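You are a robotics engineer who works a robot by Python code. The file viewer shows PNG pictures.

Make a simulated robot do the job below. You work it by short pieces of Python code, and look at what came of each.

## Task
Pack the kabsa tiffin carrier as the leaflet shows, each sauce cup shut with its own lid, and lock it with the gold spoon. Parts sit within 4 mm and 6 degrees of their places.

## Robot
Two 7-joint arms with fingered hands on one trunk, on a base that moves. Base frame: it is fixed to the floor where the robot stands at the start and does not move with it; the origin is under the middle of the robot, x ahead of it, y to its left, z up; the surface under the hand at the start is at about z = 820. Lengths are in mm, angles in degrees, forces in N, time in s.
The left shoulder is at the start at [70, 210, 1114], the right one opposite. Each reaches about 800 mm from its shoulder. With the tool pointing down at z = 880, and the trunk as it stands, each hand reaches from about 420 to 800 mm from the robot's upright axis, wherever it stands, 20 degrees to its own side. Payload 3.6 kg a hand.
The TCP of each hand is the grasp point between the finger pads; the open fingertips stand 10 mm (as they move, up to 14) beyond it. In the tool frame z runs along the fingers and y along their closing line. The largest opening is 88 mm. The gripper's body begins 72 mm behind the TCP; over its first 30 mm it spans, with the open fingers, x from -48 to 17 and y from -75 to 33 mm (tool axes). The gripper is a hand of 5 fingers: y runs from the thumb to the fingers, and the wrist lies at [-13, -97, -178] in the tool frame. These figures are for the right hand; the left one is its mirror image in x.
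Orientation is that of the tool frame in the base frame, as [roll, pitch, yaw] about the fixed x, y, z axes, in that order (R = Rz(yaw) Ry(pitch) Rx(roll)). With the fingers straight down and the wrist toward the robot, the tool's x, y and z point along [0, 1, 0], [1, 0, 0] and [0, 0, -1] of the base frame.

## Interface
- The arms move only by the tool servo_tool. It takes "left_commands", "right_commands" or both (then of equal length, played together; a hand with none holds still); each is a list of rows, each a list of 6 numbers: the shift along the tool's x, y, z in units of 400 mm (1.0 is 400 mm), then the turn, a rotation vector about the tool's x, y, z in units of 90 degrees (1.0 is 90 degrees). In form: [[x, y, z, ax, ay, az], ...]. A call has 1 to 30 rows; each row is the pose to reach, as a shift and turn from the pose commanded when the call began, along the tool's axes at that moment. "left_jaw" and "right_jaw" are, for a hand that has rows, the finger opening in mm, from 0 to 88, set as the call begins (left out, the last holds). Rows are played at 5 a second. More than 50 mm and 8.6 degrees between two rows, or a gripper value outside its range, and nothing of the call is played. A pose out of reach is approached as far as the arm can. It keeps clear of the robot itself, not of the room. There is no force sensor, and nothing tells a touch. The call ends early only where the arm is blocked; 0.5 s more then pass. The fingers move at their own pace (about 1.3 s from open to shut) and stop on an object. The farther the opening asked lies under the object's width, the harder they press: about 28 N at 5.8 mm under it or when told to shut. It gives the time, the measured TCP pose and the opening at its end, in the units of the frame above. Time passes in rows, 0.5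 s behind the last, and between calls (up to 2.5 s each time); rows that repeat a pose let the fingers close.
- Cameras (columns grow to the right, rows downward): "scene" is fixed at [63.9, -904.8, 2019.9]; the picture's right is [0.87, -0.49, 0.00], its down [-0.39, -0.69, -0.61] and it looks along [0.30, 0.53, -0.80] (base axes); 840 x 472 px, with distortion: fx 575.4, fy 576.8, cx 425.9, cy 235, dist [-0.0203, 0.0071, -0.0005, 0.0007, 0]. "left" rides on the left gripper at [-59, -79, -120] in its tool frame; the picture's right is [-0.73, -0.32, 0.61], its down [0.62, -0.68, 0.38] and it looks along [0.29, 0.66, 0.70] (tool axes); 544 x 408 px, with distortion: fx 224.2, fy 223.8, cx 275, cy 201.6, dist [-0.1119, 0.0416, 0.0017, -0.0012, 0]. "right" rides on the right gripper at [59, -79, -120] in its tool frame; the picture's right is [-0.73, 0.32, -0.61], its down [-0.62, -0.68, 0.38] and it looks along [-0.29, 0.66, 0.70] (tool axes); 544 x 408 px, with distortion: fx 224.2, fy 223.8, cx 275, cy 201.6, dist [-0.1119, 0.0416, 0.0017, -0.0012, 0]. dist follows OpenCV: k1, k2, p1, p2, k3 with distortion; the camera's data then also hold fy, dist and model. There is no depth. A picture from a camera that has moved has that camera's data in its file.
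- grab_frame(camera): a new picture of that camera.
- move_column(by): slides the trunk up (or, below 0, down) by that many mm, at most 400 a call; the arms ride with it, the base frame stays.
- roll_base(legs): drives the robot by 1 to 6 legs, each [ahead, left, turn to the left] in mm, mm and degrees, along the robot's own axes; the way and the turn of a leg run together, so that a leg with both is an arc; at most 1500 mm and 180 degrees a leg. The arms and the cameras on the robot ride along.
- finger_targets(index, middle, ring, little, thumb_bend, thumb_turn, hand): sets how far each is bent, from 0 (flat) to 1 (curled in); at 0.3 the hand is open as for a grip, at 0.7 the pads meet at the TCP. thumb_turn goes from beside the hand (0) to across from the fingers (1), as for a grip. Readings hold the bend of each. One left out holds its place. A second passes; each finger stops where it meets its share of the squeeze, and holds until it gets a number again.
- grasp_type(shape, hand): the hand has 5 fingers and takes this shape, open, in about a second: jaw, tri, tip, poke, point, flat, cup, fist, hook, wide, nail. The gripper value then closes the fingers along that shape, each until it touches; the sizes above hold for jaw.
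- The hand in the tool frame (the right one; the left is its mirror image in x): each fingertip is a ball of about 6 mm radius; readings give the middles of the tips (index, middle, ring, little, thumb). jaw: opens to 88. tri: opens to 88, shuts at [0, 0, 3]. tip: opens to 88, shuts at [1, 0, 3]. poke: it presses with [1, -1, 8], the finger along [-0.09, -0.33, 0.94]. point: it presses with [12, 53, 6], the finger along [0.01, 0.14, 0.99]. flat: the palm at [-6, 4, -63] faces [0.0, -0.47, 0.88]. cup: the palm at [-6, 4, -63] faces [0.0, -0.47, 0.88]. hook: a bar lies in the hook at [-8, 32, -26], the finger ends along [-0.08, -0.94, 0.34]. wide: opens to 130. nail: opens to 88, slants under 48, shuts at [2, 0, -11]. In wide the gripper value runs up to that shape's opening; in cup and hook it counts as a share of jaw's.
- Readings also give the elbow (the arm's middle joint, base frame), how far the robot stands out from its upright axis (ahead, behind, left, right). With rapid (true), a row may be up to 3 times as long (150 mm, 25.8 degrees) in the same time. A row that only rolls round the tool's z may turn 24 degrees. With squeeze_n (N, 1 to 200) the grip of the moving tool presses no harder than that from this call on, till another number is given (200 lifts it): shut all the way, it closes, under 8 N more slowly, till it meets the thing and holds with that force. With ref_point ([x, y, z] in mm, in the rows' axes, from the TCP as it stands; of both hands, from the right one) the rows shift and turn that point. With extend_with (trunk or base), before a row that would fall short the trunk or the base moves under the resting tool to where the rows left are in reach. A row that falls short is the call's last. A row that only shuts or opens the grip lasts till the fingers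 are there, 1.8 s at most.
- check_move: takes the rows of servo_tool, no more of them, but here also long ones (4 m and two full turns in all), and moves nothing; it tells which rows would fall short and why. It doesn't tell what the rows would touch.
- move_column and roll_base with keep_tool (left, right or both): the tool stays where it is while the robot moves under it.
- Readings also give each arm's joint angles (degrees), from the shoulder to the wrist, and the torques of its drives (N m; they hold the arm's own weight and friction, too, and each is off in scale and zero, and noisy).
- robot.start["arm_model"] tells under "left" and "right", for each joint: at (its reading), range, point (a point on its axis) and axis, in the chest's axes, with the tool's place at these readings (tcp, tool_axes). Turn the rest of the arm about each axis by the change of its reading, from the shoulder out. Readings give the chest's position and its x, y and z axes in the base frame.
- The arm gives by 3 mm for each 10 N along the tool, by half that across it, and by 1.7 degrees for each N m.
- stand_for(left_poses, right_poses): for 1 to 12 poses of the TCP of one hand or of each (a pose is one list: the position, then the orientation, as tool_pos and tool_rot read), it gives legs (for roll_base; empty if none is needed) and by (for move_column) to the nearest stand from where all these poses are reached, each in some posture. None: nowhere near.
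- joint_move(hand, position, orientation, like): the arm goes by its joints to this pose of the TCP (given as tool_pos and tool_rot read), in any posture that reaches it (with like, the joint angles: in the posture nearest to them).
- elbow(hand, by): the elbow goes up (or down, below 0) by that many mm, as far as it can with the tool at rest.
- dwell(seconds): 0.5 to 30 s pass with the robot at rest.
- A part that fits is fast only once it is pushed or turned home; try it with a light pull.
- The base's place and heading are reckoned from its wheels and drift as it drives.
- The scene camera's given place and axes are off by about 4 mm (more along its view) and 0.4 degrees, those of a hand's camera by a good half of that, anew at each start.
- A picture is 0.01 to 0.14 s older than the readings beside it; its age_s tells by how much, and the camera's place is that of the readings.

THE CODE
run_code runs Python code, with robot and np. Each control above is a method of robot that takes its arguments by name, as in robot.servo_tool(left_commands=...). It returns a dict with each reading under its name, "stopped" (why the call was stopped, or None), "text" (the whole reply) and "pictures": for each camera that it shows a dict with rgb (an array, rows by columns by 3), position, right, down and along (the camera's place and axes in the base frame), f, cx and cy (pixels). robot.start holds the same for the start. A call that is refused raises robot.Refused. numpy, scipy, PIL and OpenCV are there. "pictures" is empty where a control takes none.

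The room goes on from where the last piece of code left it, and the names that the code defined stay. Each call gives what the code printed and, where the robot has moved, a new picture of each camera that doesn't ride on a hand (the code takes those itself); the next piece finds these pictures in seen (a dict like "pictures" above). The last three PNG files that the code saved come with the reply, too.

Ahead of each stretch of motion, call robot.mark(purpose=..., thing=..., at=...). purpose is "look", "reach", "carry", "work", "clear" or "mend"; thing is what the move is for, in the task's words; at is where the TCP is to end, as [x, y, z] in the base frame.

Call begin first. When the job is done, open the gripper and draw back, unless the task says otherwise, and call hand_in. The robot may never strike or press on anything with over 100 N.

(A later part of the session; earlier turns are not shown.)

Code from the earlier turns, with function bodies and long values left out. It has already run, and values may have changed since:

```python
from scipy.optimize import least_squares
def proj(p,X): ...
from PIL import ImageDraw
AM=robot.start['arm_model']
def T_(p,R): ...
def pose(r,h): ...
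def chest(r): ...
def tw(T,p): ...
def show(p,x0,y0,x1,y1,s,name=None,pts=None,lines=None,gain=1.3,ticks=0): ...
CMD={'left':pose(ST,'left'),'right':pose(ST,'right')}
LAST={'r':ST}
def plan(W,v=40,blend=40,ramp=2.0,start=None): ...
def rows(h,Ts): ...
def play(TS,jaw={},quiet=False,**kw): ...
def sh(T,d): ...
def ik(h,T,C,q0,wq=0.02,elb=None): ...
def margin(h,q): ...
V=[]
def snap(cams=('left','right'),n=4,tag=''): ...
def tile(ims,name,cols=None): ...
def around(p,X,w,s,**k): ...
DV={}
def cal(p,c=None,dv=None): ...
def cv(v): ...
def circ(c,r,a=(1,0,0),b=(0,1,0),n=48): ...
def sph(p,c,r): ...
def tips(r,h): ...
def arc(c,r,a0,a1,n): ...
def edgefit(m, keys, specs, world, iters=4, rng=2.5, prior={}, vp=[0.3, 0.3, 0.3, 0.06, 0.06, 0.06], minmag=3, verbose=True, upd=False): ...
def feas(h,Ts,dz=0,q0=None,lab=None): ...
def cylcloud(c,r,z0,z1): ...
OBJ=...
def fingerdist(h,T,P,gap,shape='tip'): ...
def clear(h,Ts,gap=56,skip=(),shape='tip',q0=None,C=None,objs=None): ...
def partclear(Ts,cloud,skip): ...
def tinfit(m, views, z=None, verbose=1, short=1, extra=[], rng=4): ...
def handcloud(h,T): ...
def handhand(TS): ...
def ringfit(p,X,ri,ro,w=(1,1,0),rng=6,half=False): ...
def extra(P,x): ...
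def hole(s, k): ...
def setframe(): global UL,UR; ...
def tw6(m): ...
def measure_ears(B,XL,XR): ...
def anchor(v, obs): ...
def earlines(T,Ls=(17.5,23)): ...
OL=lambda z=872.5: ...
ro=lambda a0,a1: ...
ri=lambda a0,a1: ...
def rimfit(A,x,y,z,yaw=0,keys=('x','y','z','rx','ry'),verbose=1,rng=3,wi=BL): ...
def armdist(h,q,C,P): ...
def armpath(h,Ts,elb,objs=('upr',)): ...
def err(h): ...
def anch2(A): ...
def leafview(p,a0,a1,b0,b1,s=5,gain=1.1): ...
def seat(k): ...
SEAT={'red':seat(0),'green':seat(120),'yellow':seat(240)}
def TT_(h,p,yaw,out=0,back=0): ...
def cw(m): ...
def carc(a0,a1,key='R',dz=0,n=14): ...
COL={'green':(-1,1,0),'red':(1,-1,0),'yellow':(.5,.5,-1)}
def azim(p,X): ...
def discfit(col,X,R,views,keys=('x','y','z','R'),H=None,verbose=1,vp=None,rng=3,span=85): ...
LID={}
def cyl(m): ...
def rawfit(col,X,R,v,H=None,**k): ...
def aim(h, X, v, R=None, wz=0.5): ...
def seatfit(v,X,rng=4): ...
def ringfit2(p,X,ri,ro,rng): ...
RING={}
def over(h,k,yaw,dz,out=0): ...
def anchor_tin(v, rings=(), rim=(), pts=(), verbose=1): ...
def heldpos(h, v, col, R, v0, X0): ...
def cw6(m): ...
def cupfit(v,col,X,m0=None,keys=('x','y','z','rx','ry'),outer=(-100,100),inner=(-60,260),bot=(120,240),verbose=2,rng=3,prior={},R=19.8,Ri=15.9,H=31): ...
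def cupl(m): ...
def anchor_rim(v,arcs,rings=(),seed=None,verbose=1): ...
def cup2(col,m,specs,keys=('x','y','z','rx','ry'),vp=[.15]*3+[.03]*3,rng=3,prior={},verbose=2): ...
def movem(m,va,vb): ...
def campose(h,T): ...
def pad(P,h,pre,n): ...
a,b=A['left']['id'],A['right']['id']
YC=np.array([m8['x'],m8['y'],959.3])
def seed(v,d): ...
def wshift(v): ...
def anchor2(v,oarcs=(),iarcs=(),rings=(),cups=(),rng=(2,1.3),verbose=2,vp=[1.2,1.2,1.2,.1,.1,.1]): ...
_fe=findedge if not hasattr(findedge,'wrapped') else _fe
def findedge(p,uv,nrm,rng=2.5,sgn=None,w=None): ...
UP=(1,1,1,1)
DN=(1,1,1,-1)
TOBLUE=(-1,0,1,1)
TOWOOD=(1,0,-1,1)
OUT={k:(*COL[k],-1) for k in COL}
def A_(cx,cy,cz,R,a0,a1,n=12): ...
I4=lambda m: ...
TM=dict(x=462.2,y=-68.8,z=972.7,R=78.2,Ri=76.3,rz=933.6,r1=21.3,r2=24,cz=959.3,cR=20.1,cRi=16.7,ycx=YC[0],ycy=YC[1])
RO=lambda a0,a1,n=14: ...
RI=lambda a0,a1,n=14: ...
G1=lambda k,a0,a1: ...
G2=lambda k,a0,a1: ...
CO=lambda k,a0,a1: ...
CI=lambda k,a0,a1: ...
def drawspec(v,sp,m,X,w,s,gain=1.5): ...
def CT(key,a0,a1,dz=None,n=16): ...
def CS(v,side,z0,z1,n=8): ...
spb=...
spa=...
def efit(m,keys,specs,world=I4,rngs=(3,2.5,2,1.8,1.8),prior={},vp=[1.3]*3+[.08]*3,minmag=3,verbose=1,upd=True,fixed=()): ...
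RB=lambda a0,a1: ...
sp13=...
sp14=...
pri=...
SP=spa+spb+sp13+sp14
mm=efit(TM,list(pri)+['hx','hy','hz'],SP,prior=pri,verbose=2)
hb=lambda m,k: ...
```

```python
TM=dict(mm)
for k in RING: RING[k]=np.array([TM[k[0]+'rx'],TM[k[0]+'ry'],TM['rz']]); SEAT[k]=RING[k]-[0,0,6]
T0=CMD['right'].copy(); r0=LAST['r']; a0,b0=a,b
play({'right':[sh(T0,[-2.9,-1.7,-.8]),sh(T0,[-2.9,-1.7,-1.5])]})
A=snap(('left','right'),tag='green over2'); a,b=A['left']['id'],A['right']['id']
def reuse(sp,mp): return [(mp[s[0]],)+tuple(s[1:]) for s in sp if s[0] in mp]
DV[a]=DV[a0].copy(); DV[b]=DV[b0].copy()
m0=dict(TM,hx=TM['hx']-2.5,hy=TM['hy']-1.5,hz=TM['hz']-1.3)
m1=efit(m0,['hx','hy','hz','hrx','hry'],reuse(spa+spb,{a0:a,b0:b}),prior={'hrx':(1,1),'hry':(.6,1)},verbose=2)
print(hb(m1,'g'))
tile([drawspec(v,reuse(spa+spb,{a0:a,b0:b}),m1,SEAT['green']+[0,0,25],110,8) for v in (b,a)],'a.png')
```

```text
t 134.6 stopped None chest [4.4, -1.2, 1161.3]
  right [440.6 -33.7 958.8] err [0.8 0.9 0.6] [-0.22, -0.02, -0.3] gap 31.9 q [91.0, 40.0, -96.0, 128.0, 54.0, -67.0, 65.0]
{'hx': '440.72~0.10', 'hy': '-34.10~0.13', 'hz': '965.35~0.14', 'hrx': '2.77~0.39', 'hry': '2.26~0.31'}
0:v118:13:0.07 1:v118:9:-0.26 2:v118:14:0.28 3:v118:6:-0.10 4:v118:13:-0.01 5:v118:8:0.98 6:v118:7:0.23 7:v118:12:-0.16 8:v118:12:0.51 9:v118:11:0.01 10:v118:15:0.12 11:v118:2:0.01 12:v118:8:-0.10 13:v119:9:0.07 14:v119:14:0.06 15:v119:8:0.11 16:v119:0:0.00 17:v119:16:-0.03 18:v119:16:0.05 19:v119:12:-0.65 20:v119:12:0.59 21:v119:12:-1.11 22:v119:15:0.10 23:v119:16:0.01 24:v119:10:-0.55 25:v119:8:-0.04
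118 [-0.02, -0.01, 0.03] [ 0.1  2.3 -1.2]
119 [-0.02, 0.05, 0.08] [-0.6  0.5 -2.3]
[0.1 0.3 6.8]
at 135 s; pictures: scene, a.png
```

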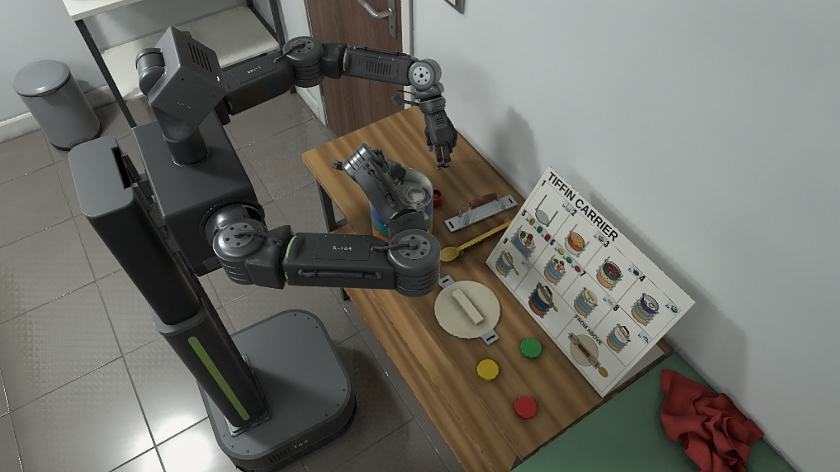

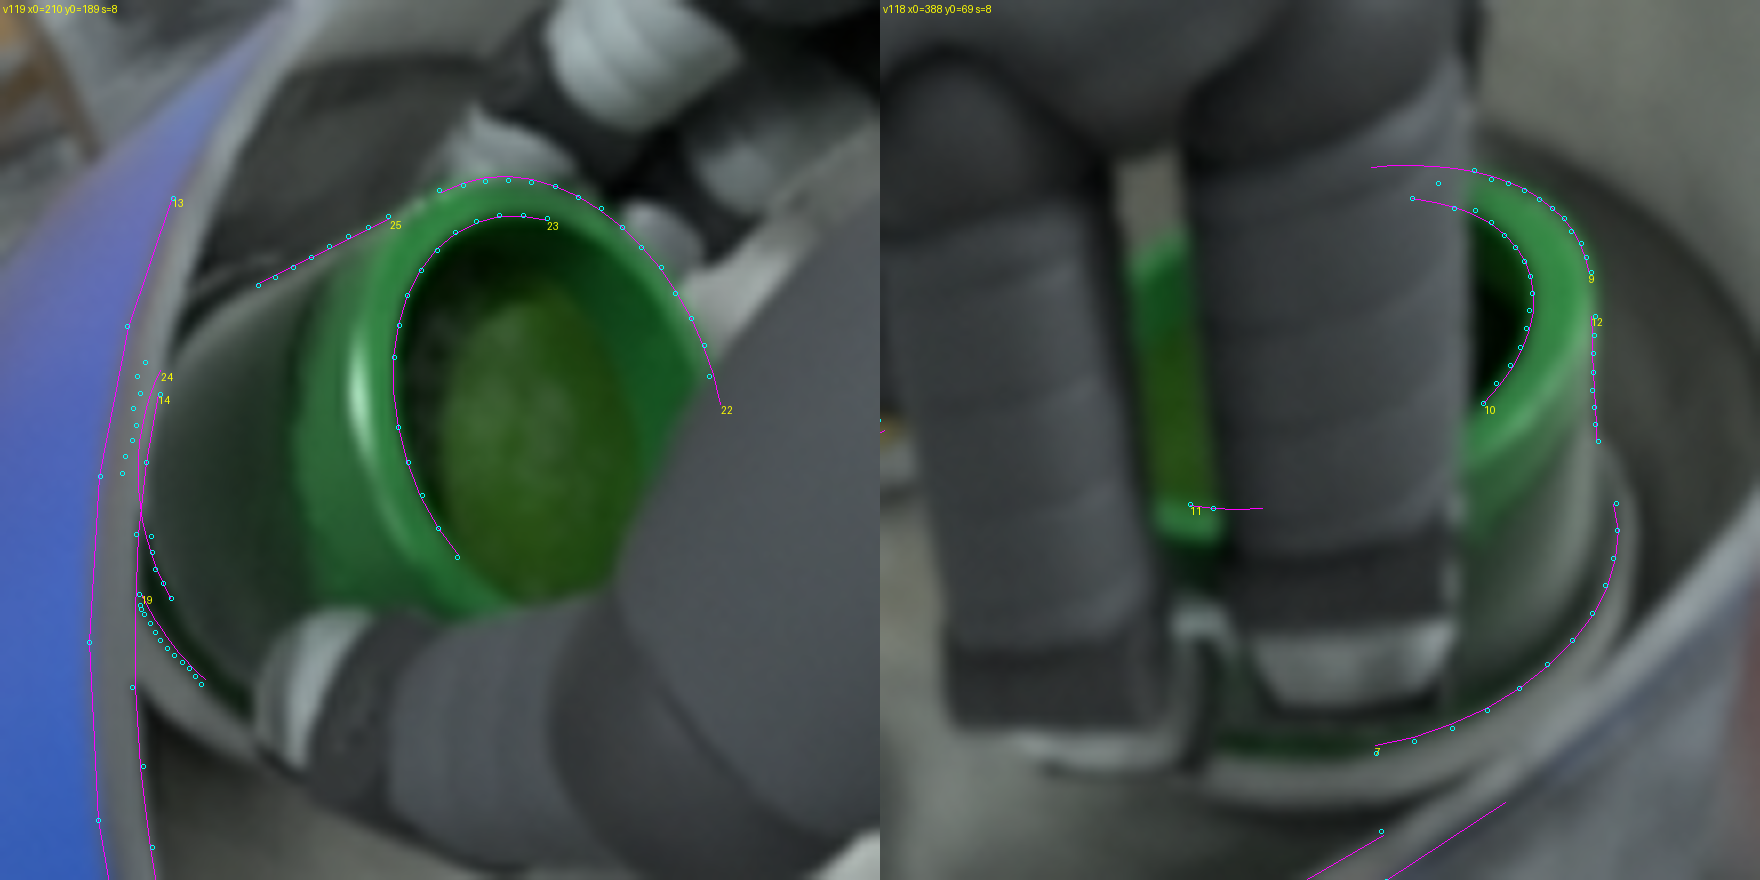

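```python
T0=CMD['right'].copy(); a0,b0=a,b
play({'right':[sh(T0,[-.1,-.1,-1.5]),sh(T0,[-.2,-.2,-3.5]),sh(T0,[-.2,-.2,-5])]})
A=snap(('left','right'),tag='green down'); a,b=A['left']['id'],A['right']['id']
DV[a]=DV[a0].copy(); DV[b]=DV[b0].copy()
sp=reuse([s for i,s in enumerate(spa+spb) if i not in (11,16,19,24)],{115:a,116:b})
m2=efit(dict(m1,hz=m1['hz']-5),['hx','hy','hz','hrx','hry'],sp,prior={'hrx':(1,2),'hry':(.6,2)},verbose=2)
print(hb(m2,'g'))
tile([drawspec(v,sp,m2,SEAT['green']+[0,0,25],110,8) for v in (b,a)],'a.png')
Xr=rawfit('red',[582.5,-26.8,852.5],19.9,a); print(Xr, discfit('red',[582.5,-26.8,852.5],19.9,[a],('x','y'),vp=[.001]*6))
```

```text
t 136.0 stopped None chest [4.1, -0.8, 1161.4]
  right [439.6 -33.7 953. ] err [ 0.   1.1 -0.2] [-0.17, -0.11, -0.2] gap 31.9 q [91.0, 40.0, -97.0, 128.0, 53.0, -66.0, 66.0]
{'hx': '439.72~0.12', 'hy': '-33.92~0.14', 'hz': '959.40~0.16', 'hrx': '1.70~0.44', 'hry': '0.56~0.48'}
0:v120:13:0.16 1:v120:9:-0.31 2:v120:14:0.25 3:v120:7:-0.21 4:v120:12:-0.21 5:v120:8:0.73 6:v120:9:-0.09 7:v120:12:-0.18 8:v120:10:-0.09 9:v120:12:0.15 10:v120:15:-0.05 11:v120:7:-0.09 12:v121:10:-0.04 13:v121:13:0.08 14:v121:4:0.25 15:v121:16:-0.12 16:v121:16:0.12 17:v121:8:0.19 18:v121:12:-0.79 19:v121:15:0.08 20:v121:16:-0.06 21:v121:7:-0.09
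120 [-0.02, -0.03, 0.04] [ 0.8  2.2 -1.2]
121 [-0.02, 0.02, 0.01] [-0.5  1.  -2. ]
[ 0.  -0.1  0.8]
{'x': '583.06~0.26', 'y': '-25.68~0.27'}
[582.4 -28.4 852.5] {'x': np.float64(583.0576561565545), 'y': np.float64(-25.676508259536654), 'z': 852.5, 'R': 19.9, 'H': 0}
at 136 s; pictures: scene, a.png
```

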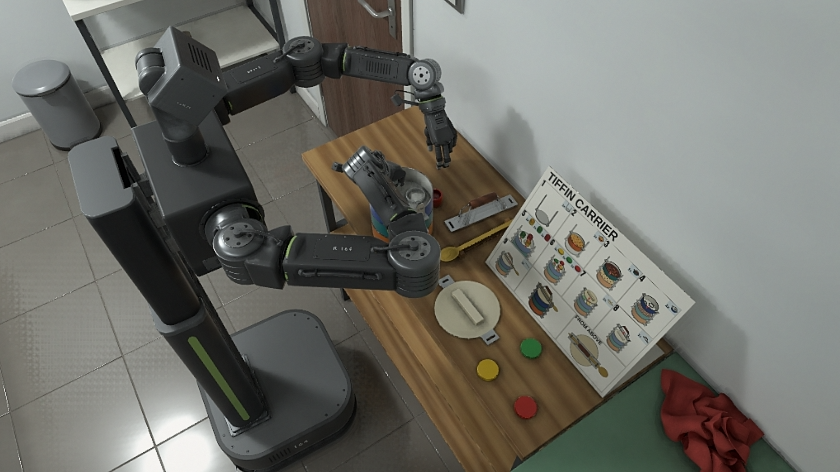

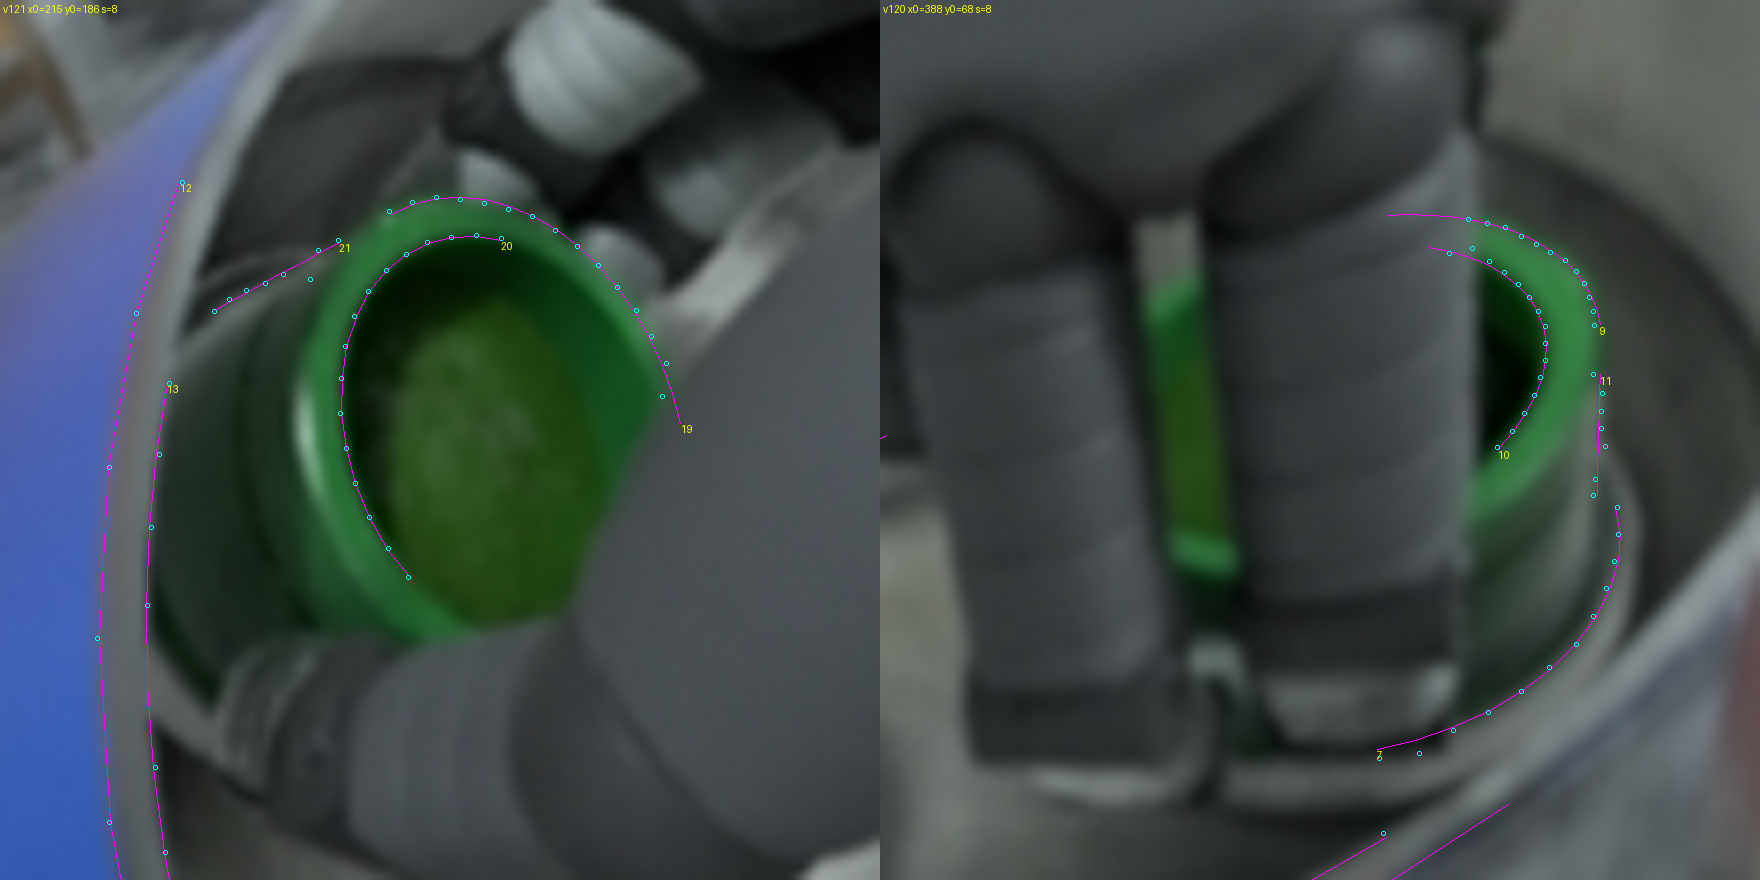

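```python
r=LAST['r']; print(np.round(np.array(r['right_fingertips']),1).tolist(), r['right_finger_gap'])
print({k:len(v) for k,v in OBJ.items()})
OBJ['green']=cylcloud(SEAT['green'],19.8,930,959.5)
for k,yaws in (('yellow',range(-70,50,10)),('red',range(20,130,10)),('green',range(-10,70,10))):
    print(k,list(yaws))
    for out in (0,-6):
        Ts=[TT_('right',[*SEAT[k][:2],964.5],y,out) for y in yaws]
        clear('right',Ts,gap=52,shape='tri',skip=(k,))
    print(feas('right',Ts,40,lab=list(yaws)))
```

```text
[[7.0, 21.3, 3.3], [-7.8, 20.4, 4.1], [-20.6, -3.6, -55.3], [-31.5, -4.2, -58.9], [1.0, -25.1, 2.1]] 31.9
{'upr': 1320, 'orange': 435, 'teal': 435, 'blue': 508, 'leaf': 1350, 'wall': 2176, 'handle': 130, 'red': 125, 'yellow': 125, 'green': 125}
yellow [-70, -60, -50, -40, -30, -20, -10, 0, 10, 20, 30, 40]
right -3:middle/blue -1:middle/blue 2:middle/blue 5:middle/blue 3:curl/upr 3:curl/upr 3:palm/upr 4:thumb/blue 1:thumb/blue -2:thumb/blue -4:thumb/blue -5:thumb/blue
right -2:middle/blue -0:middle/blue 3:middle/blue 6:middle/blue 4:curl/upr 6:curl/upr 8:thumb/blue 5:thumb/blue 1:thumb/blue -1:thumb/blue -3:thumb/blue -5:thumb/blue
-70:m6 -60:m7 -50:m9 -40:m10 -30:m11 -20:m12 -10:m14 0:m12 10:m11 20:m10 30:m11 40:m12
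red [20, 30, 40, 50, 60, 70, 80, 90, 100, 110, 120]
right -4:middle/blue -4:middle/blue -4:middle/blue -3:middle/blue -1:middle/blue 2:middle/blue 5:middle/blue 9:middle/blue 11:thumb/blue 8:thumb/blue 5:thumb/blue
right -4:middle/blue -4:middle/blue -3:middle/blue -2:middle/blue -0:middle/blue 2:middle/blue 6:middle/blue 9:middle/blue 12:thumb/blue 8:thumb/blue 5:thumb/blue
20:m25 30:m27 40:m28 50:m30 60:m33 70:m36 80:m36 90:m34 100:m30 110:m24 120:m18
green [-10, 0, 10, 20, 30, 40, 50, 60]
right -1:thumb/blue 2:thumb/blue 6:thumb/blue 9:thumb/blue 12:index/blue 8:index/blue 4:index/blue 1:index/blue
right -1:thumb/blue 2:thumb/blue 5:thumb/blue 8:thumb/blue 11:index/blue 7:index/blue 3:index/blue 1:index/blue
-10:m16 0:m18 10:m17 20:m16 30:m16 40:m16 50:m17 60:m19
at 136 s; pictures: none, as the robot has not moved
```

```python
p=cv(120); T=pose(LAST['r'],'right'); T=sh(T,wshift(121))
print(tw(np.linalg.inv(T),p['position']))
ims=[]
for yy in (30,5):
    L=[tw(T,[[x,yy,z] for z in np.linspace(-100,10,12)]) for x in range(-50,21,10)]+[tw(T,[[x,yy,z] for x in np.linspace(-50,20,8)]) for z in range(-100,11,10)]
    im=show(p,310,0,490,190,5,gain=2.2,lines=L); d=ImageDraw.Draw(im)
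    for x in range(-50,21,10): d.text(tuple((proj(p,tw(T,[x,yy,10]))[0]-[310,0])*5),str(x),fill=(255,255,0))
    for z in range(-100,11,10): d.text(tuple((proj(p,tw(T,[-55,yy,z]))[0]-[310,0])*5),str(z),fill=(255,255,0))
    ims.append(im)
tile(ims,'a.png')
```

```text
[[  31.   126.7 -160.1]]
at 136 s; pictures: a.png
```

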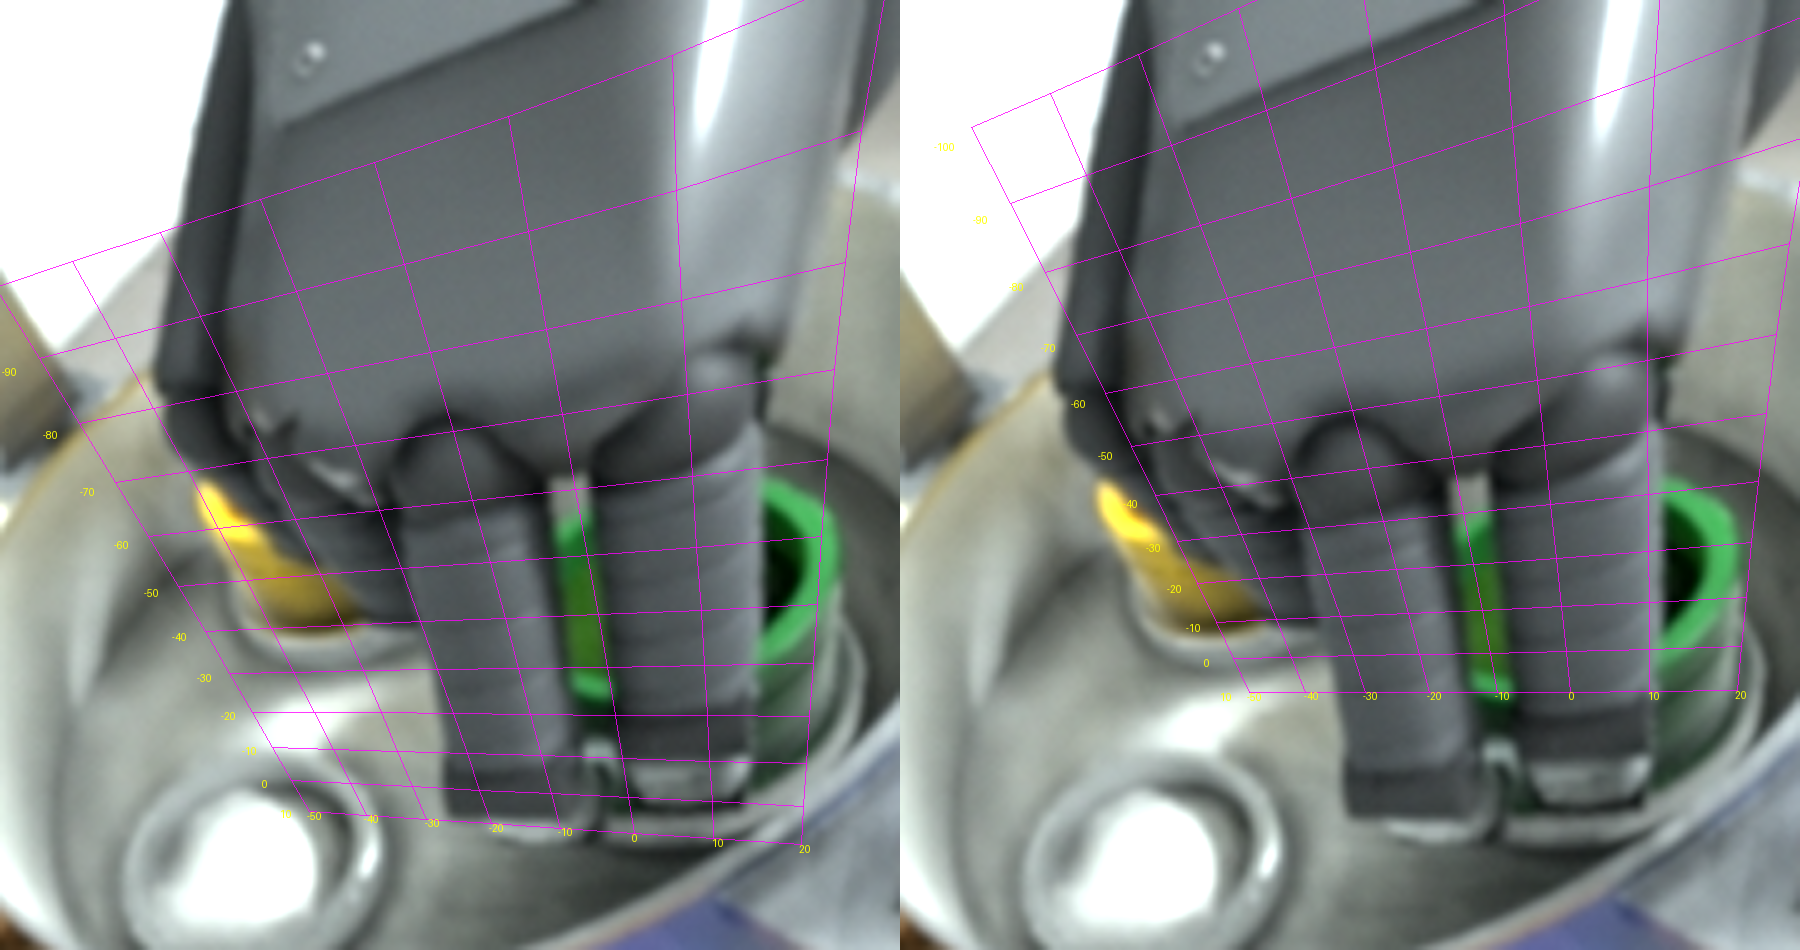

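```python
T0=CMD['right'].copy()
yl=np.array([LID['yellow']['x'],LID['yellow']['y']])
WR_=[sh(T0,[0,0,50]),TT_('right',[432,-90,1055],25),TT_('right',[432,-230,1055],10),TT_('right',[440,-450,990],-10,-3),TT_('right',[*yl,885],-10,-3)]
PR=plan({'right':WR_},v=45,blend=[25,40,60,60,0])['right']
Tl=TT_('left',[582.6,-27.0,844.5],-95)
# put the cup's middle where the three tips close: 1.5 mm toward the thumb from the TCP
Tl=sh(Tl,Tl[:3,:3]@[0,1.5,0])
PL=plan({'left':[sh(Tl,[0,0,35])]},v=30)['left']
n=len(PR); print(n,len(PL))
TS={'right':PR,'left':pad(PL,'left',0,n)}
handhand(TS)
clear('right',PR,gap=56,shape='tri',skip=('green',)); clear('left',PL+[Tl],gap=62,shape='tri',skip=('red',))
armpath('right',PR,1085,('upr','leaf'))
r=robot.check_move(left_commands=rows('left',TS['left']),right_commands=rows('right',TS['right'])); print(r['text'][:300])
r=robot.check_move(left_commands=rows('left',[Tl])); print(r['text'][:400])
def qpath(h,Ts,elb=None):
    r=LAST['r']; C=chest(r); q=np.array(r[h+'_joint angles'])
    for i,T in enumerate(Ts):
        q,e=ik(h,T,C,q,wq=.002,elb=elb)
        if i%3==0 or i==len(Ts)-1: print(i,np.round(q).astype(int).tolist(),round(e,1))
qpath('right',PR); print(AM['right']['range'])
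```

```text
16 6
[67, 68, 87, 113, 141, 171, 202, 235, 268, 303, 341, 362, 373, 380, 389, 392]
right 12:index/blue 24:index/blue . . . . . . . . . . . . . .
left . . 25:index/blue 24:palm/blue 23:palm/blue 23:palm/blue 23:palm/blue
right 1085 97 121 158 185 195 202 211 220 229 242 258 274 285 294 303 304
every row is in reach
left fingertips at the last pose, as now bent (base frame): [[573.0, -60.0, 877.0], [587.0, -61.0, 877.0], [605.0, -24.0, 926.0], [615.0, -24.0, 932.0], [586.0, 4.0, 877.0]]
right fingertips at the last pose, as now bent (base frame): [[462.0, -505.0, 880.0], [459.0, -520.0, 88
every row is in reach
left fingertips at the last pose, as now bent (base frame): [[573.0, -60.0, 842.0], [587.0, -61.0, 842.0], [605.0, -24.0, 891.0], [615.0, -24.0, 897.0], [586.0, 4.0, 842.0]]
0 [92, 40, -96, 128, 55, -66, 64] 0.0
3 [102, 52, -89, 133, 71, -74, 61] 0.0
6 [103, 75, -89, 136, 73, -74, 54] 0.0
9 [100, 91, -92, 129, 69, -69, 43] 0.0
12 [94, 98, -99, 116, 65, -56, 35] 0.0
15 [89, 96, -107, 106, 62, -40, 33] 0.0
[[-66.0, 170.0], [-23.0, 147.0], [-147.0, 147.0], [2.0, 144.0], [-164.0, 164.0], [-81.0, 81.0], [-172.0, 172.0]]
at 136 s; pictures: scene
```

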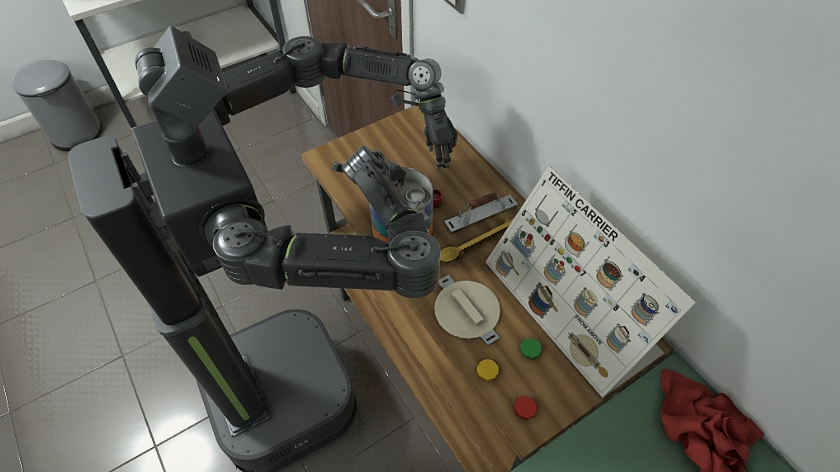

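```python
def q2path(h,Ts,elb=None,q=None,show_=True):
    r=LAST['r']; C=chest(r); q=np.array(r[h+'_joint angles']) if q is None else q; o=[]
    for T in Ts:
        q,e=ik(h,T,C,q,wq=.002,elb=elb); o.append(f"{q[1]:.0f}/m{margin(h,q):.0f}{'X' if e>1 else ''}")
    if show_: print(*o,'end',np.round(q).astype(int).tolist())
    return q
for k in LID:
    c=[LID[k]['x'],LID[k]['y']]
    print(k)
    for yaw in (-60,-30,0,30,50,70,90):
        Ts=plan({'right':[TT_('right',[500,-250,1055],25),TT_('right',[*c,900],yaw),TT_('right',[*c,831],yaw)]},v=50)['right']
        q=q2path('right',Ts,show_=False); print('  ',yaw,np.round(q).astype(int).tolist(),end=' '); clear('right',Ts[-1:],gap=62,shape='tri')
```

```text
green
   -60 [78, 63, -102, 77, 49, -62, 92] right .
   -30 [78, 70, -103, 79, 55, -41, 61] right 18:index/leaf
   0 [76, 71, -101, 71, 95, -29, -2] right 14:index/leaf
   30 [69, 65, -88, 51, 129, -48, -63] right 14:middle/leaf
   50 [69, 51, -84, 23, 133, -71, -92] right 19:middle/leaf
   70 [76, 45, -121, 14, 164, -81, -113] right 23:curl/leaf
   90 [83, 47, -132, 26, 164, -81, -127] right .
yellow
   -60 [80, 83, -108, 105, 40, -66, 102] right .
   -30 [82, 90, -111, 104, 42, -43, 72] right .
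   0 [82, 92, -111, 96, 79, -25, 12] right .
   30 [81, 87, -109, 83, 130, -36, -61] right .
   50 [76, 82, -104, 72, 140, -52, -85] right .
   70 [72, 75, -98, 59, 140, -69, -103] right .
   90 [92, 62, -138, 47, 160, -79, -128] right .
red
   -60 [80, 81, -107, 80, 51, -50, 83] right .
   -30 [81, 85, -109, 77, 70, -29, 40] right .
   0 [76, 83, -106, 64, 128, -30, -40] right .
   30 [67, 71, -96, 37, 149, -59, -86] right .
   50 [69, 58, -111, 11, 164, -80, -109] right .
   70 [78, 61, -124, 23, 164, -81, -122] right .
   90 [87, 61, -140, 32, 164, -81, -137] right .
at 136 s; pictures: none, as the robot has not moved
```

```python
last=None
for v in V:
    r=v.get('rd')
    if not r or r['time']==last: continue
    last=r['time']; T=pose(r,'right')
    print(v['id'],v['tag'][:14].ljust(14),r['time'],np.round(T[:3,3]).astype(int).tolist(),'yaw %.0f'%np.degrees(np.arctan2(T[1,1],T[0,1])),np.round(r['right_joint angles']).astype(int).tolist(),np.round(r['right_elbow']).astype(int).tolist(),int(r['chest position'][2]))
```

```text
0 start          0.0 [498, -274, 1076] yaw -0 [-18, 128, 27, 116, 96, -52, 50] [156, -445, 1293] 1113
3 pre1           9.1 [481, 121, 1090] yaw 3 [121, 10, -97, 98, 83, -69, 97] [333, -234, 1273] 1113
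6 pre2           11.2 [483, 122, 902] yaw 2 [103, 9, -112, 106, 51, -57, 120] [372, -230, 1168] 1111
9 at ears        12.4 [483, 119, 866] yaw 2 [98, 9, -114, 105, 45, -56, 123] [375, -230, 1147] 1114
11 gripped        14.6 [482, 120, 867] yaw 2 [98, 8, -114, 105, 45, -56, 123] [374, -228, 1148] 1114
13 lifted         16.1 [484, 120, 916] yaw 2 [104, 10, -111, 107, 53, -58, 119] [370, -235, 1179] 1116
15 over1          20.8 [474, -162, 1062] yaw 4 [121, 66, -102, 125, 87, -59, 67] [203, -478, 1186] 1114
18 over2          22.2 [473, -164, 1027] yaw 3 [117, 67, -104, 127, 81, -56, 70] [203, -479, 1172] 1112
20 thread         23.9 [471, -163, 995] yaw 3 [114, 68, -108, 129, 75, -53, 72] [205, -483, 1163] 1112
22 down1          26.9 [472, -164, 873] yaw 3 [95, 66, -113, 127, 48, -42, 84] [223, -482, 1121] 1117
25 released1      28.6 [470, -163, 872] yaw 3 [95, 66, -113, 127, 47, -42, 85] [220, -480, 1119] 1118
28 pre teal       33.6 [703, -67, 900] yaw 4 [94, 5, -118, 52, 69, -55, 53] [380, -210, 1159] 1155
31 at teal        35.0 [700, -68, 862] yaw 4 [90, 4, -118, 50, 67, -53, 55] [378, -207, 1135] 1151
33 gripped teal   36.8 [700, -68, 862] yaw 4 [90, 4, -118, 50, 67, -53, 55] [381, -206, 1137] 1151
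35 lifted teal    38.1 [703, -68, 877] yaw 4 [92, 4, -119, 52, 68, -54, 55] [377, -210, 1150] 1155
37 teal down      42.7 [491, 112, 862] yaw 25 [90, -2, -111, 92, 48, -72, 79] [374, -173, 1141] 1152
40 before turn    47.3 [491, 112, 862] yaw 25 [100, -6, -122, 92, 55, -64, 86] [372, -151, 1193] 1152
41 blocked        51.2 [516, 221, 880] yaw 87 [77, -6, -92, 67, 72, -44, -15] [363, -149, 1086] 1155
44 flat again     53.4 [516, 221, 860] yaw 87 [97, -15, -127, 64, 111, -20, -18] [361, -108, 1174] 1156
47 pre teal 2     58.9 [427, 120, 1009] yaw -8 [114, 6, -106, 117, 61, -71, 136] [356, -213, 1272] 1154
50 at teal 2      60.6 [427, 119, 1009] yaw -8 [114, 6, -107, 117, 60, -71, 136] [355, -216, 1275] 1157
51 gripped teal 2 62.4 [428, 120, 1009] yaw -8 [114, 6, -107, 117, 60, -71, 136] [355, -216, 1275] 1157
53 turned 2       65.8 [434, 124, 914] yaw -6 [103, 3, -116, 113, 46, -67, 141] [373, -198, 1212] 1153
56 gripped teal 3 69.3 [426, 125, 860] yaw -9 [96, -1, -120, 111, 39, -70, 148] [376, -181, 1170] 1153
58 lifted teal 3  70.5 [426, 125, 875] yaw -9 [99, 0, -119, 112, 42, -70, 148] [378, -187, 1186] 1152
60 teal over      74.8 [463, -168, 1046] yaw 0 [120, 68, -113, 132, 74, -53, 78] [196, -486, 1219] 1156
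63 teal over2     76.0 [463, -164, 1025] yaw 1 [117, 68, -114, 132, 69, -52, 80] [201, -486, 1210] 1156
65 teal thread    77.6 [464, -164, 1001] yaw 1 [114, 68, -115, 132, 63, -50, 83] [204, -485, 1201] 1156
67 teal down      79.6 [464, -162, 921] yaw 1 [103, 66, -120, 130, 44, -43, 93] [216, -478, 1170] 1153
70 pre blue       86.5 [668, 140, 941] yaw 4 [89, -2, -103, 51, 78, -37, 69] [376, -175, 1145] 1156
73 at blue        89.9 [670, 138, 864] yaw 4 [83, -6, -111, 43, 81, -28, 67] [368, -151, 1109] 1152
75 gripped blue   92.4 [668, 138, 867] yaw 4 [84, -6, -111, 43, 81, -28, 68] [368, -151, 1109] 1152
77 lifted blue    93.7 [668, 138, 887] yaw 4 [82, -4, -102, 46, 74, -33, 67] [369, -161, 1107] 1155
79 blue over      98.0 [463, -166, 1042] yaw 2 [98, 73, -91, 131, 75, -53, 72] [188, -494, 1173] 1154
82 blue over2     98.8 [466, -162, 1026] yaw 2 [96, 72, -92, 131, 71, -51, 74] [190, -492, 1168] 1154
84 blue thread    100.8 [466, -162, 1006] yaw 2 [94, 72, -94, 131, 66, -48, 76] [193, -491, 1164] 1159
86 blue down      102.3 [466, -162, 971] yaw 2 [88, 72, -96, 130, 59, -45, 78] [196, -491, 1151] 1159
89 blue released  104.1 [466, -162, 969] yaw 2 [88, 72, -96, 130, 59, -45, 78] [194, -492, 1151] 1159
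91 hover cups     109.8 [563, -576, 921] yaw -15 [90, 74, -101, 67, 87, -43, 12] [183, -498, 1150] 1159
94 at cups        117.8 [569, -579, 843] yaw -15 [78, 68, -101, 58, 93, -32, 7] [205, -481, 1127] 1160
96 gripped cups   119.8 [569, -579, 843] yaw -15 [78, 68, -101, 58, 93, -32, 7] [205, -481, 1127] 1160
98 yellow over    123.5 [459, -330, 1044] yaw 20 [97, 86, -84, 121, 87, -65, 17] [118, -514, 1170] 1157
101 yellow down    125.3 [457, -330, 1044] yaw 20 [97, 86, -84, 120, 87, -65, 17] [118, -512, 1166] 1158
104 yellow up      126.6 [460, -331, 1044] yaw 20 [97, 86, -84, 121, 87, -65, 17] [117, -514, 1166] 1156
109 yel6           127.8 [460, -331, 1044] yaw 20 [97, 86, -84, 121, 87, -65, 17] [117, -514, 1166] 1156
111 yel7           128.8 [460, -331, 1044] yaw 20 [97, 86, -84, 121, 87, -65, 17] [117, -514, 1166] 1156
113 yel released   129.8 [460, -331, 1044] yaw 20 [97, 86, -84, 121, 87, -65, 17] [117, -514, 1166] 1156
115 green over     134.0 [442, -32, 960] yaw 32 [92, 39, -96, 128, 54, -67, 65] [325, -382, 1166] 1161
118 green over2    134.6 [441, -34, 959] yaw 32 [91, 40, -96, 128, 54, -67, 65] [325, -384, 1165] 1161
120 green down     136.0 [440, -34, 953] yaw 32 [91, 40, -97, 128, 53, -66, 66] [322, -385, 1161] 1161
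at 136 s; pictures: none, as the robot has not moved
```

```python
WR_=[sh(T0,[0,0,50]),TT_('right',[450,-90,1055],30),TT_('right',[490,-240,1058],35),TT_('right',[480,-430,1000],52,-3,1),TT_('right',[*yl,905],58,-4,1.6),TT_('right',[*yl,875],58,-4,1.6)]
PR=plan({'right':WR_},v=45,blend=[25,40,60,60,20,0])['right']
PL=plan({'left':[Tl]},v=22)['left']
n=len(PR); print(n,len(PL))
TS={'right':PR,'left':pad(PL,'left',0,n)}
handhand(TS); q2path('right',PR+[sh(PR[-1],[0,0,-46])])
clear('right',PR,gap=56,shape='tri',skip=('green',)); armpath('right',PR,1085,('upr','leaf'))
r=robot.check_move(left_commands=rows('left',TS['left']),right_commands=rows('right',TS['right'])); print(r['text'][:100])
```

```text
16 9
[67, 67, 73, 88, 110, 145, 186, 224, 258, 292, 324, 353, 378, 405, 415, 416]
40/m15 41/m13 46/m12 53/m13 60/m15 66/m17 71/m18 76/m20 80/m20 83/m20 85/m18 86/m18 87/m18 87/m19 86/m21 85/m22 81/m22 end [72, 81, -99, 70, 142, -54, -96]
right 12:index/blue 25:index/blue . . . . . . . . . . . . . .
right 1085 97 121 153 174 182 193 210 231 256 285 299 294 288 283 272 267
every row is in reach
left fingertips at the last pose, as now bent (base frame): [[573.0, -60.0, 84
at 136 s; pictures: scene
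```

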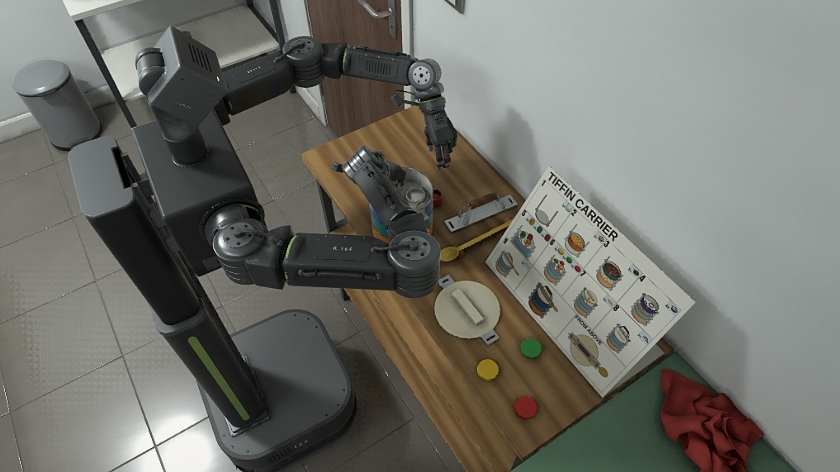

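```python
WR_=[sh(T0,[0,0,50]),TT_('right',[460,-90,1055],30),TT_('right',[515,-220,1055],35),TT_('right',[515,-410,960],55,-3,1),TT_('right',[*yl,895],60,-4,1.6),TT_('right',[*yl,872],60,-4,1.6)]
PR=plan({'right':WR_},v=45,blend=[25,40,60,60,20,0])['right']; n=len(PR)
TS={'right':PR,'left':pad(PL,'left',0,n)}
q2path('right',PR); clear('right',PR,gap=56,shape='tri',skip=('green',)); handhand(TS)
robot.mark(purpose='clear',thing='green sauce cup',at=sh(T0,[0,0,50])[:3,3].round(1).tolist())
play({'right':[T0]*2},jaw={'right':52},quiet=True)
robot.mark(purpose='reach',thing='red sauce cup',at=Tl[:3,3].round(1).tolist())
play(TS,jaw={'left':58,'right':56})
A=snap(('left','right','scene'),tag='at red'); a,b=A['left']['id'],A['right']['id']
Xr=rawfit('red',[582.5,-26.8,852.5],19.9,a); print('red in tool',tw(np.linalg.inv(pose(LAST['r'],'left')),Xr))
Xl=rawfit('yellow',[*yl,828.3],23.3,b); print('lid',Xl)
tile([around(cv(a),Xr,150,6,lines=[circ(Xr,19.9)]),around(cv(b),Xl,150,6,lines=[circ(Xl,23.3),circ(Xl-[0,0,8.5],23.3)])],'a.png')
```

```text
40/m15 41/m13 46/m12 52/m13 58/m16 62/m18 67/m20 71/m22 74/m23 77/m23 78/m22 80/m21 83/m20 85/m19 85/m19 84/m21 end [72, 84, -92, 73, 136, -60, -91]
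right 12:index/blue . . . . . . . . . . . . . . .
[67, 66, 68, 77, 98, 132, 171, 205, 234, 263, 294, 327, 360, 395, 415, 416]
t 142.1 stopped None chest [3.1, -0.3, 1162.4]
  right [ 440.3 -507.2  869.4] err [-1.6  2.2 -2.6] [-0.1, -0.17, -0.19] gap 56.5 q [67.0, 85.0, -86.0, 75.0, 135.0, -59.0, -90.0]
  left [584.  -27.9 843.8] err [ 1.5  0.6 -0.7] [-0.18, 0.22, -0.3] gap 57.6 q [75.0, 9.0, -90.0, 49.0, 116.0, -60.0, -68.0]
red in tool [[-2.7 -2.1 -8.7]]
lid [ 442.3 -507.   828.3]
at 142 s; pictures: scene, a.png
```

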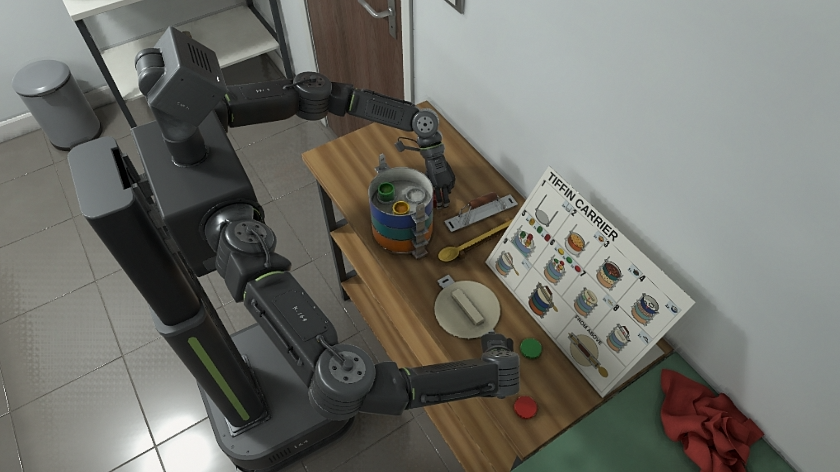

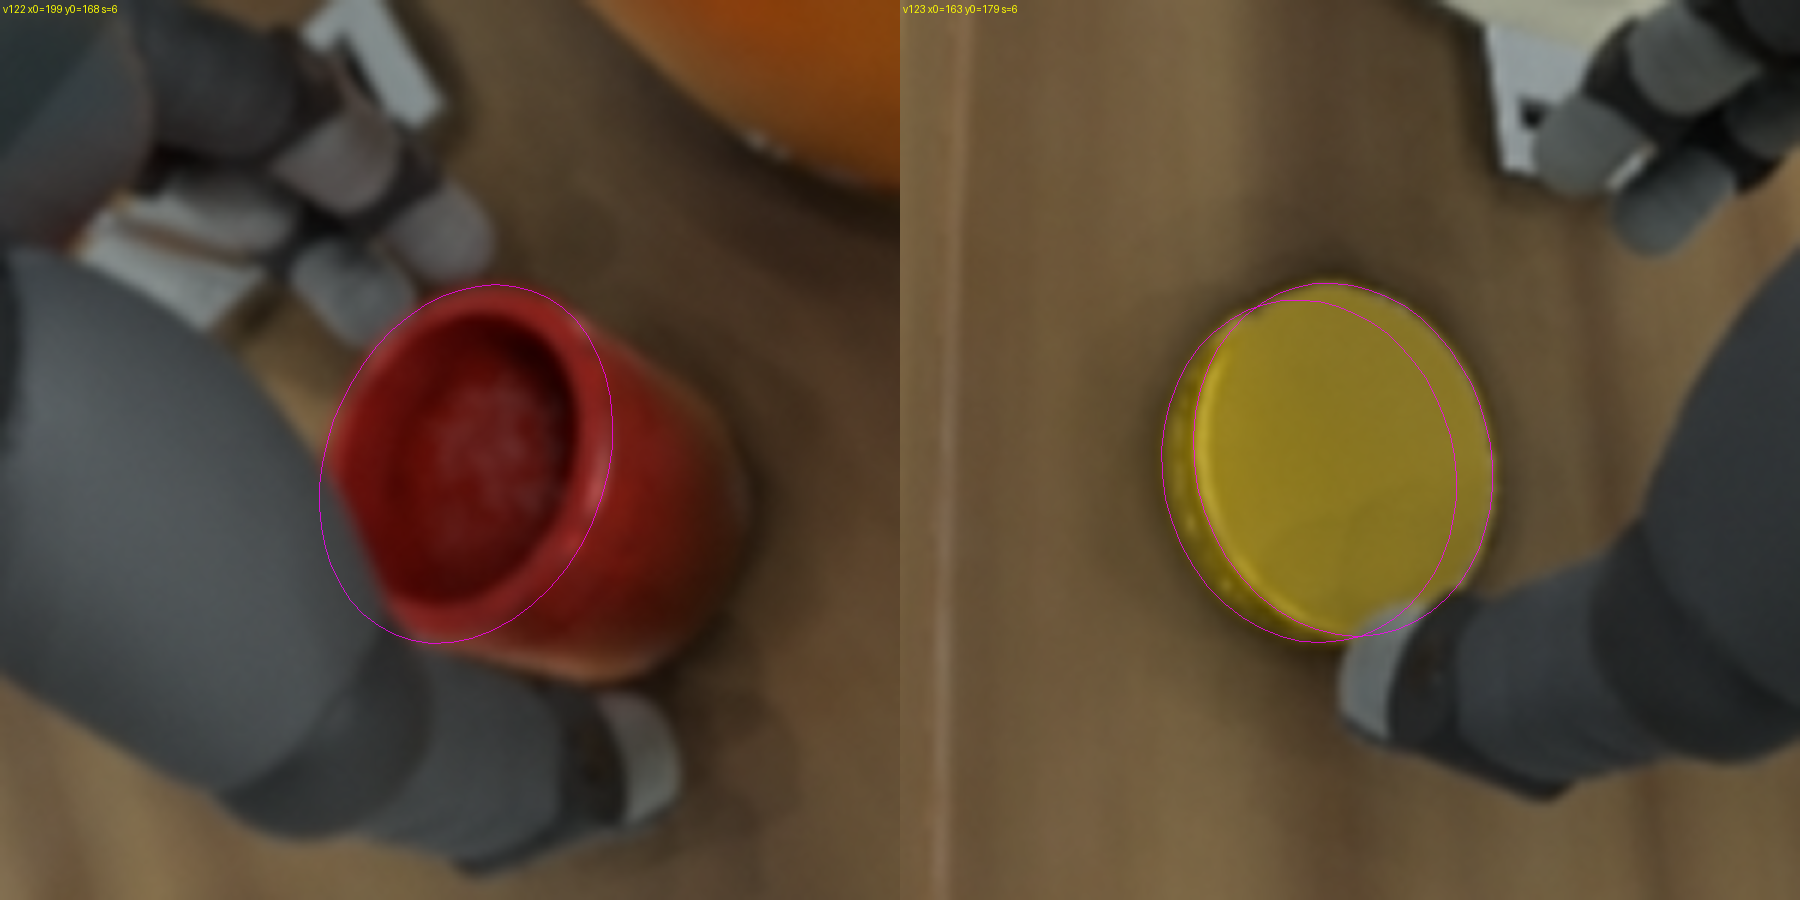

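```python
print(discfit('yellow',Xl,23.3,[b],('x','y','z'),8.5,vp=[.001]*6))
R=CMD['right'][:3,:3]
e=err('right')
tgt=np.r_[Xl[:2]-(R@[0.2,-2.2,0])[:2]-.75*e[:2],830.5]
Tr=T_(tgt,R); print(tgt)
PR=plan({'right':[Tr]},v=13,ramp=1.5)['right']; print(len(PR))
robot.mark(purpose='reach',thing='yellow lid',at=tgt.round(1).tolist())
play({'right':PR,'left':[sh(CMD['left'],[-.7,0,0])]*len(PR)},jaw={'left':0},squeeze_n=9)
A=snap(('left','right'),tag='at yellow lid'); a,b=A['left']['id'],A['right']['id']
Xr=rawfit('red',Xr,19.9,a); print('red in tool',tw(np.linalg.inv(pose(LAST['r'],'left')),Xr))
Xl=rawfit('yellow',Xl,23.3,b); print('lid',Xl,tw(np.linalg.inv(pose(LAST['r'],'right')),Xl))
print(discfit('yellow',Xl,23.3,[b],('x','y','z'),8.5,vp=[.001]*6))
tp=tips(LAST['r'],'right'); print(tp[[0,1,4]],np.round(LAST['r']['right_fingertips'],1).tolist())
tile([around(cv(a),Xr,150,6,lines=[circ(Xr,19.9)]),around(cv(b),Xl,150,6,lines=[circ(Xl,23.3),circ(Xl-[0,0,8.5],23.3)]+[sph(cv(b),tp[i],6) for i in (0,1,4)])],'a.png')
```

```text
{'x': '443.24~0.47', 'y': '-506.50~0.26', 'z': '827.00~0.73'}
{'x': np.float64(443.24238057776273), 'y': np.float64(-506.497268458363), 'z': np.float64(826.9988084445124), 'R': 23.3, 'H': 8.5}
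[ 444.7 -506.8  830.5]
5
t 143.7 stopped None chest [3.0, -1.1, 1162.8]
  right [ 442.  -506.2  830.7] err [-2.7  0.6  0.2] [-0.0, 0.0, -0.19] gap 56.6 q [62.0, 82.0, -87.0, 71.0, 138.0, -56.0, -95.0]
  left [583.  -28.4 843.9] err [ 1.2  0.1 -0.6] [-0.18, 0.22, -0.3] gap 34.0 q [75.0, 9.0, -90.0, 49.0, 116.0, -60.0, -68.0]
red in tool [[-2.6 -1.7 -8.6]]
lid [ 442.9 -507.6  828.3] [[-1.4 -0.8  2.5]]
{'x': '442.46~0.39', 'y': '-507.80~0.27', 'z': '828.73~0.53'}
{'x': np.float64(442.4576313866914), 'y': np.float64(-507.8020850989532), 'z': np.float64(828.7279042169505), 'R': 23.3, 'H': 8.5}
[[ 453.7 -472.9  827.2]
 [ 465.5 -480.8  827.3]
 [ 425.  -536.5  828.3]] [[6.9, 34.6, 4.0], [-7.2, 33.7, 4.9], [-21.4, -6.0, -46.9], [-31.1, -7.8, -52.2], [-0.4, -34.8, 1.5]]
at 144 s; pictures: scene, a.png
```

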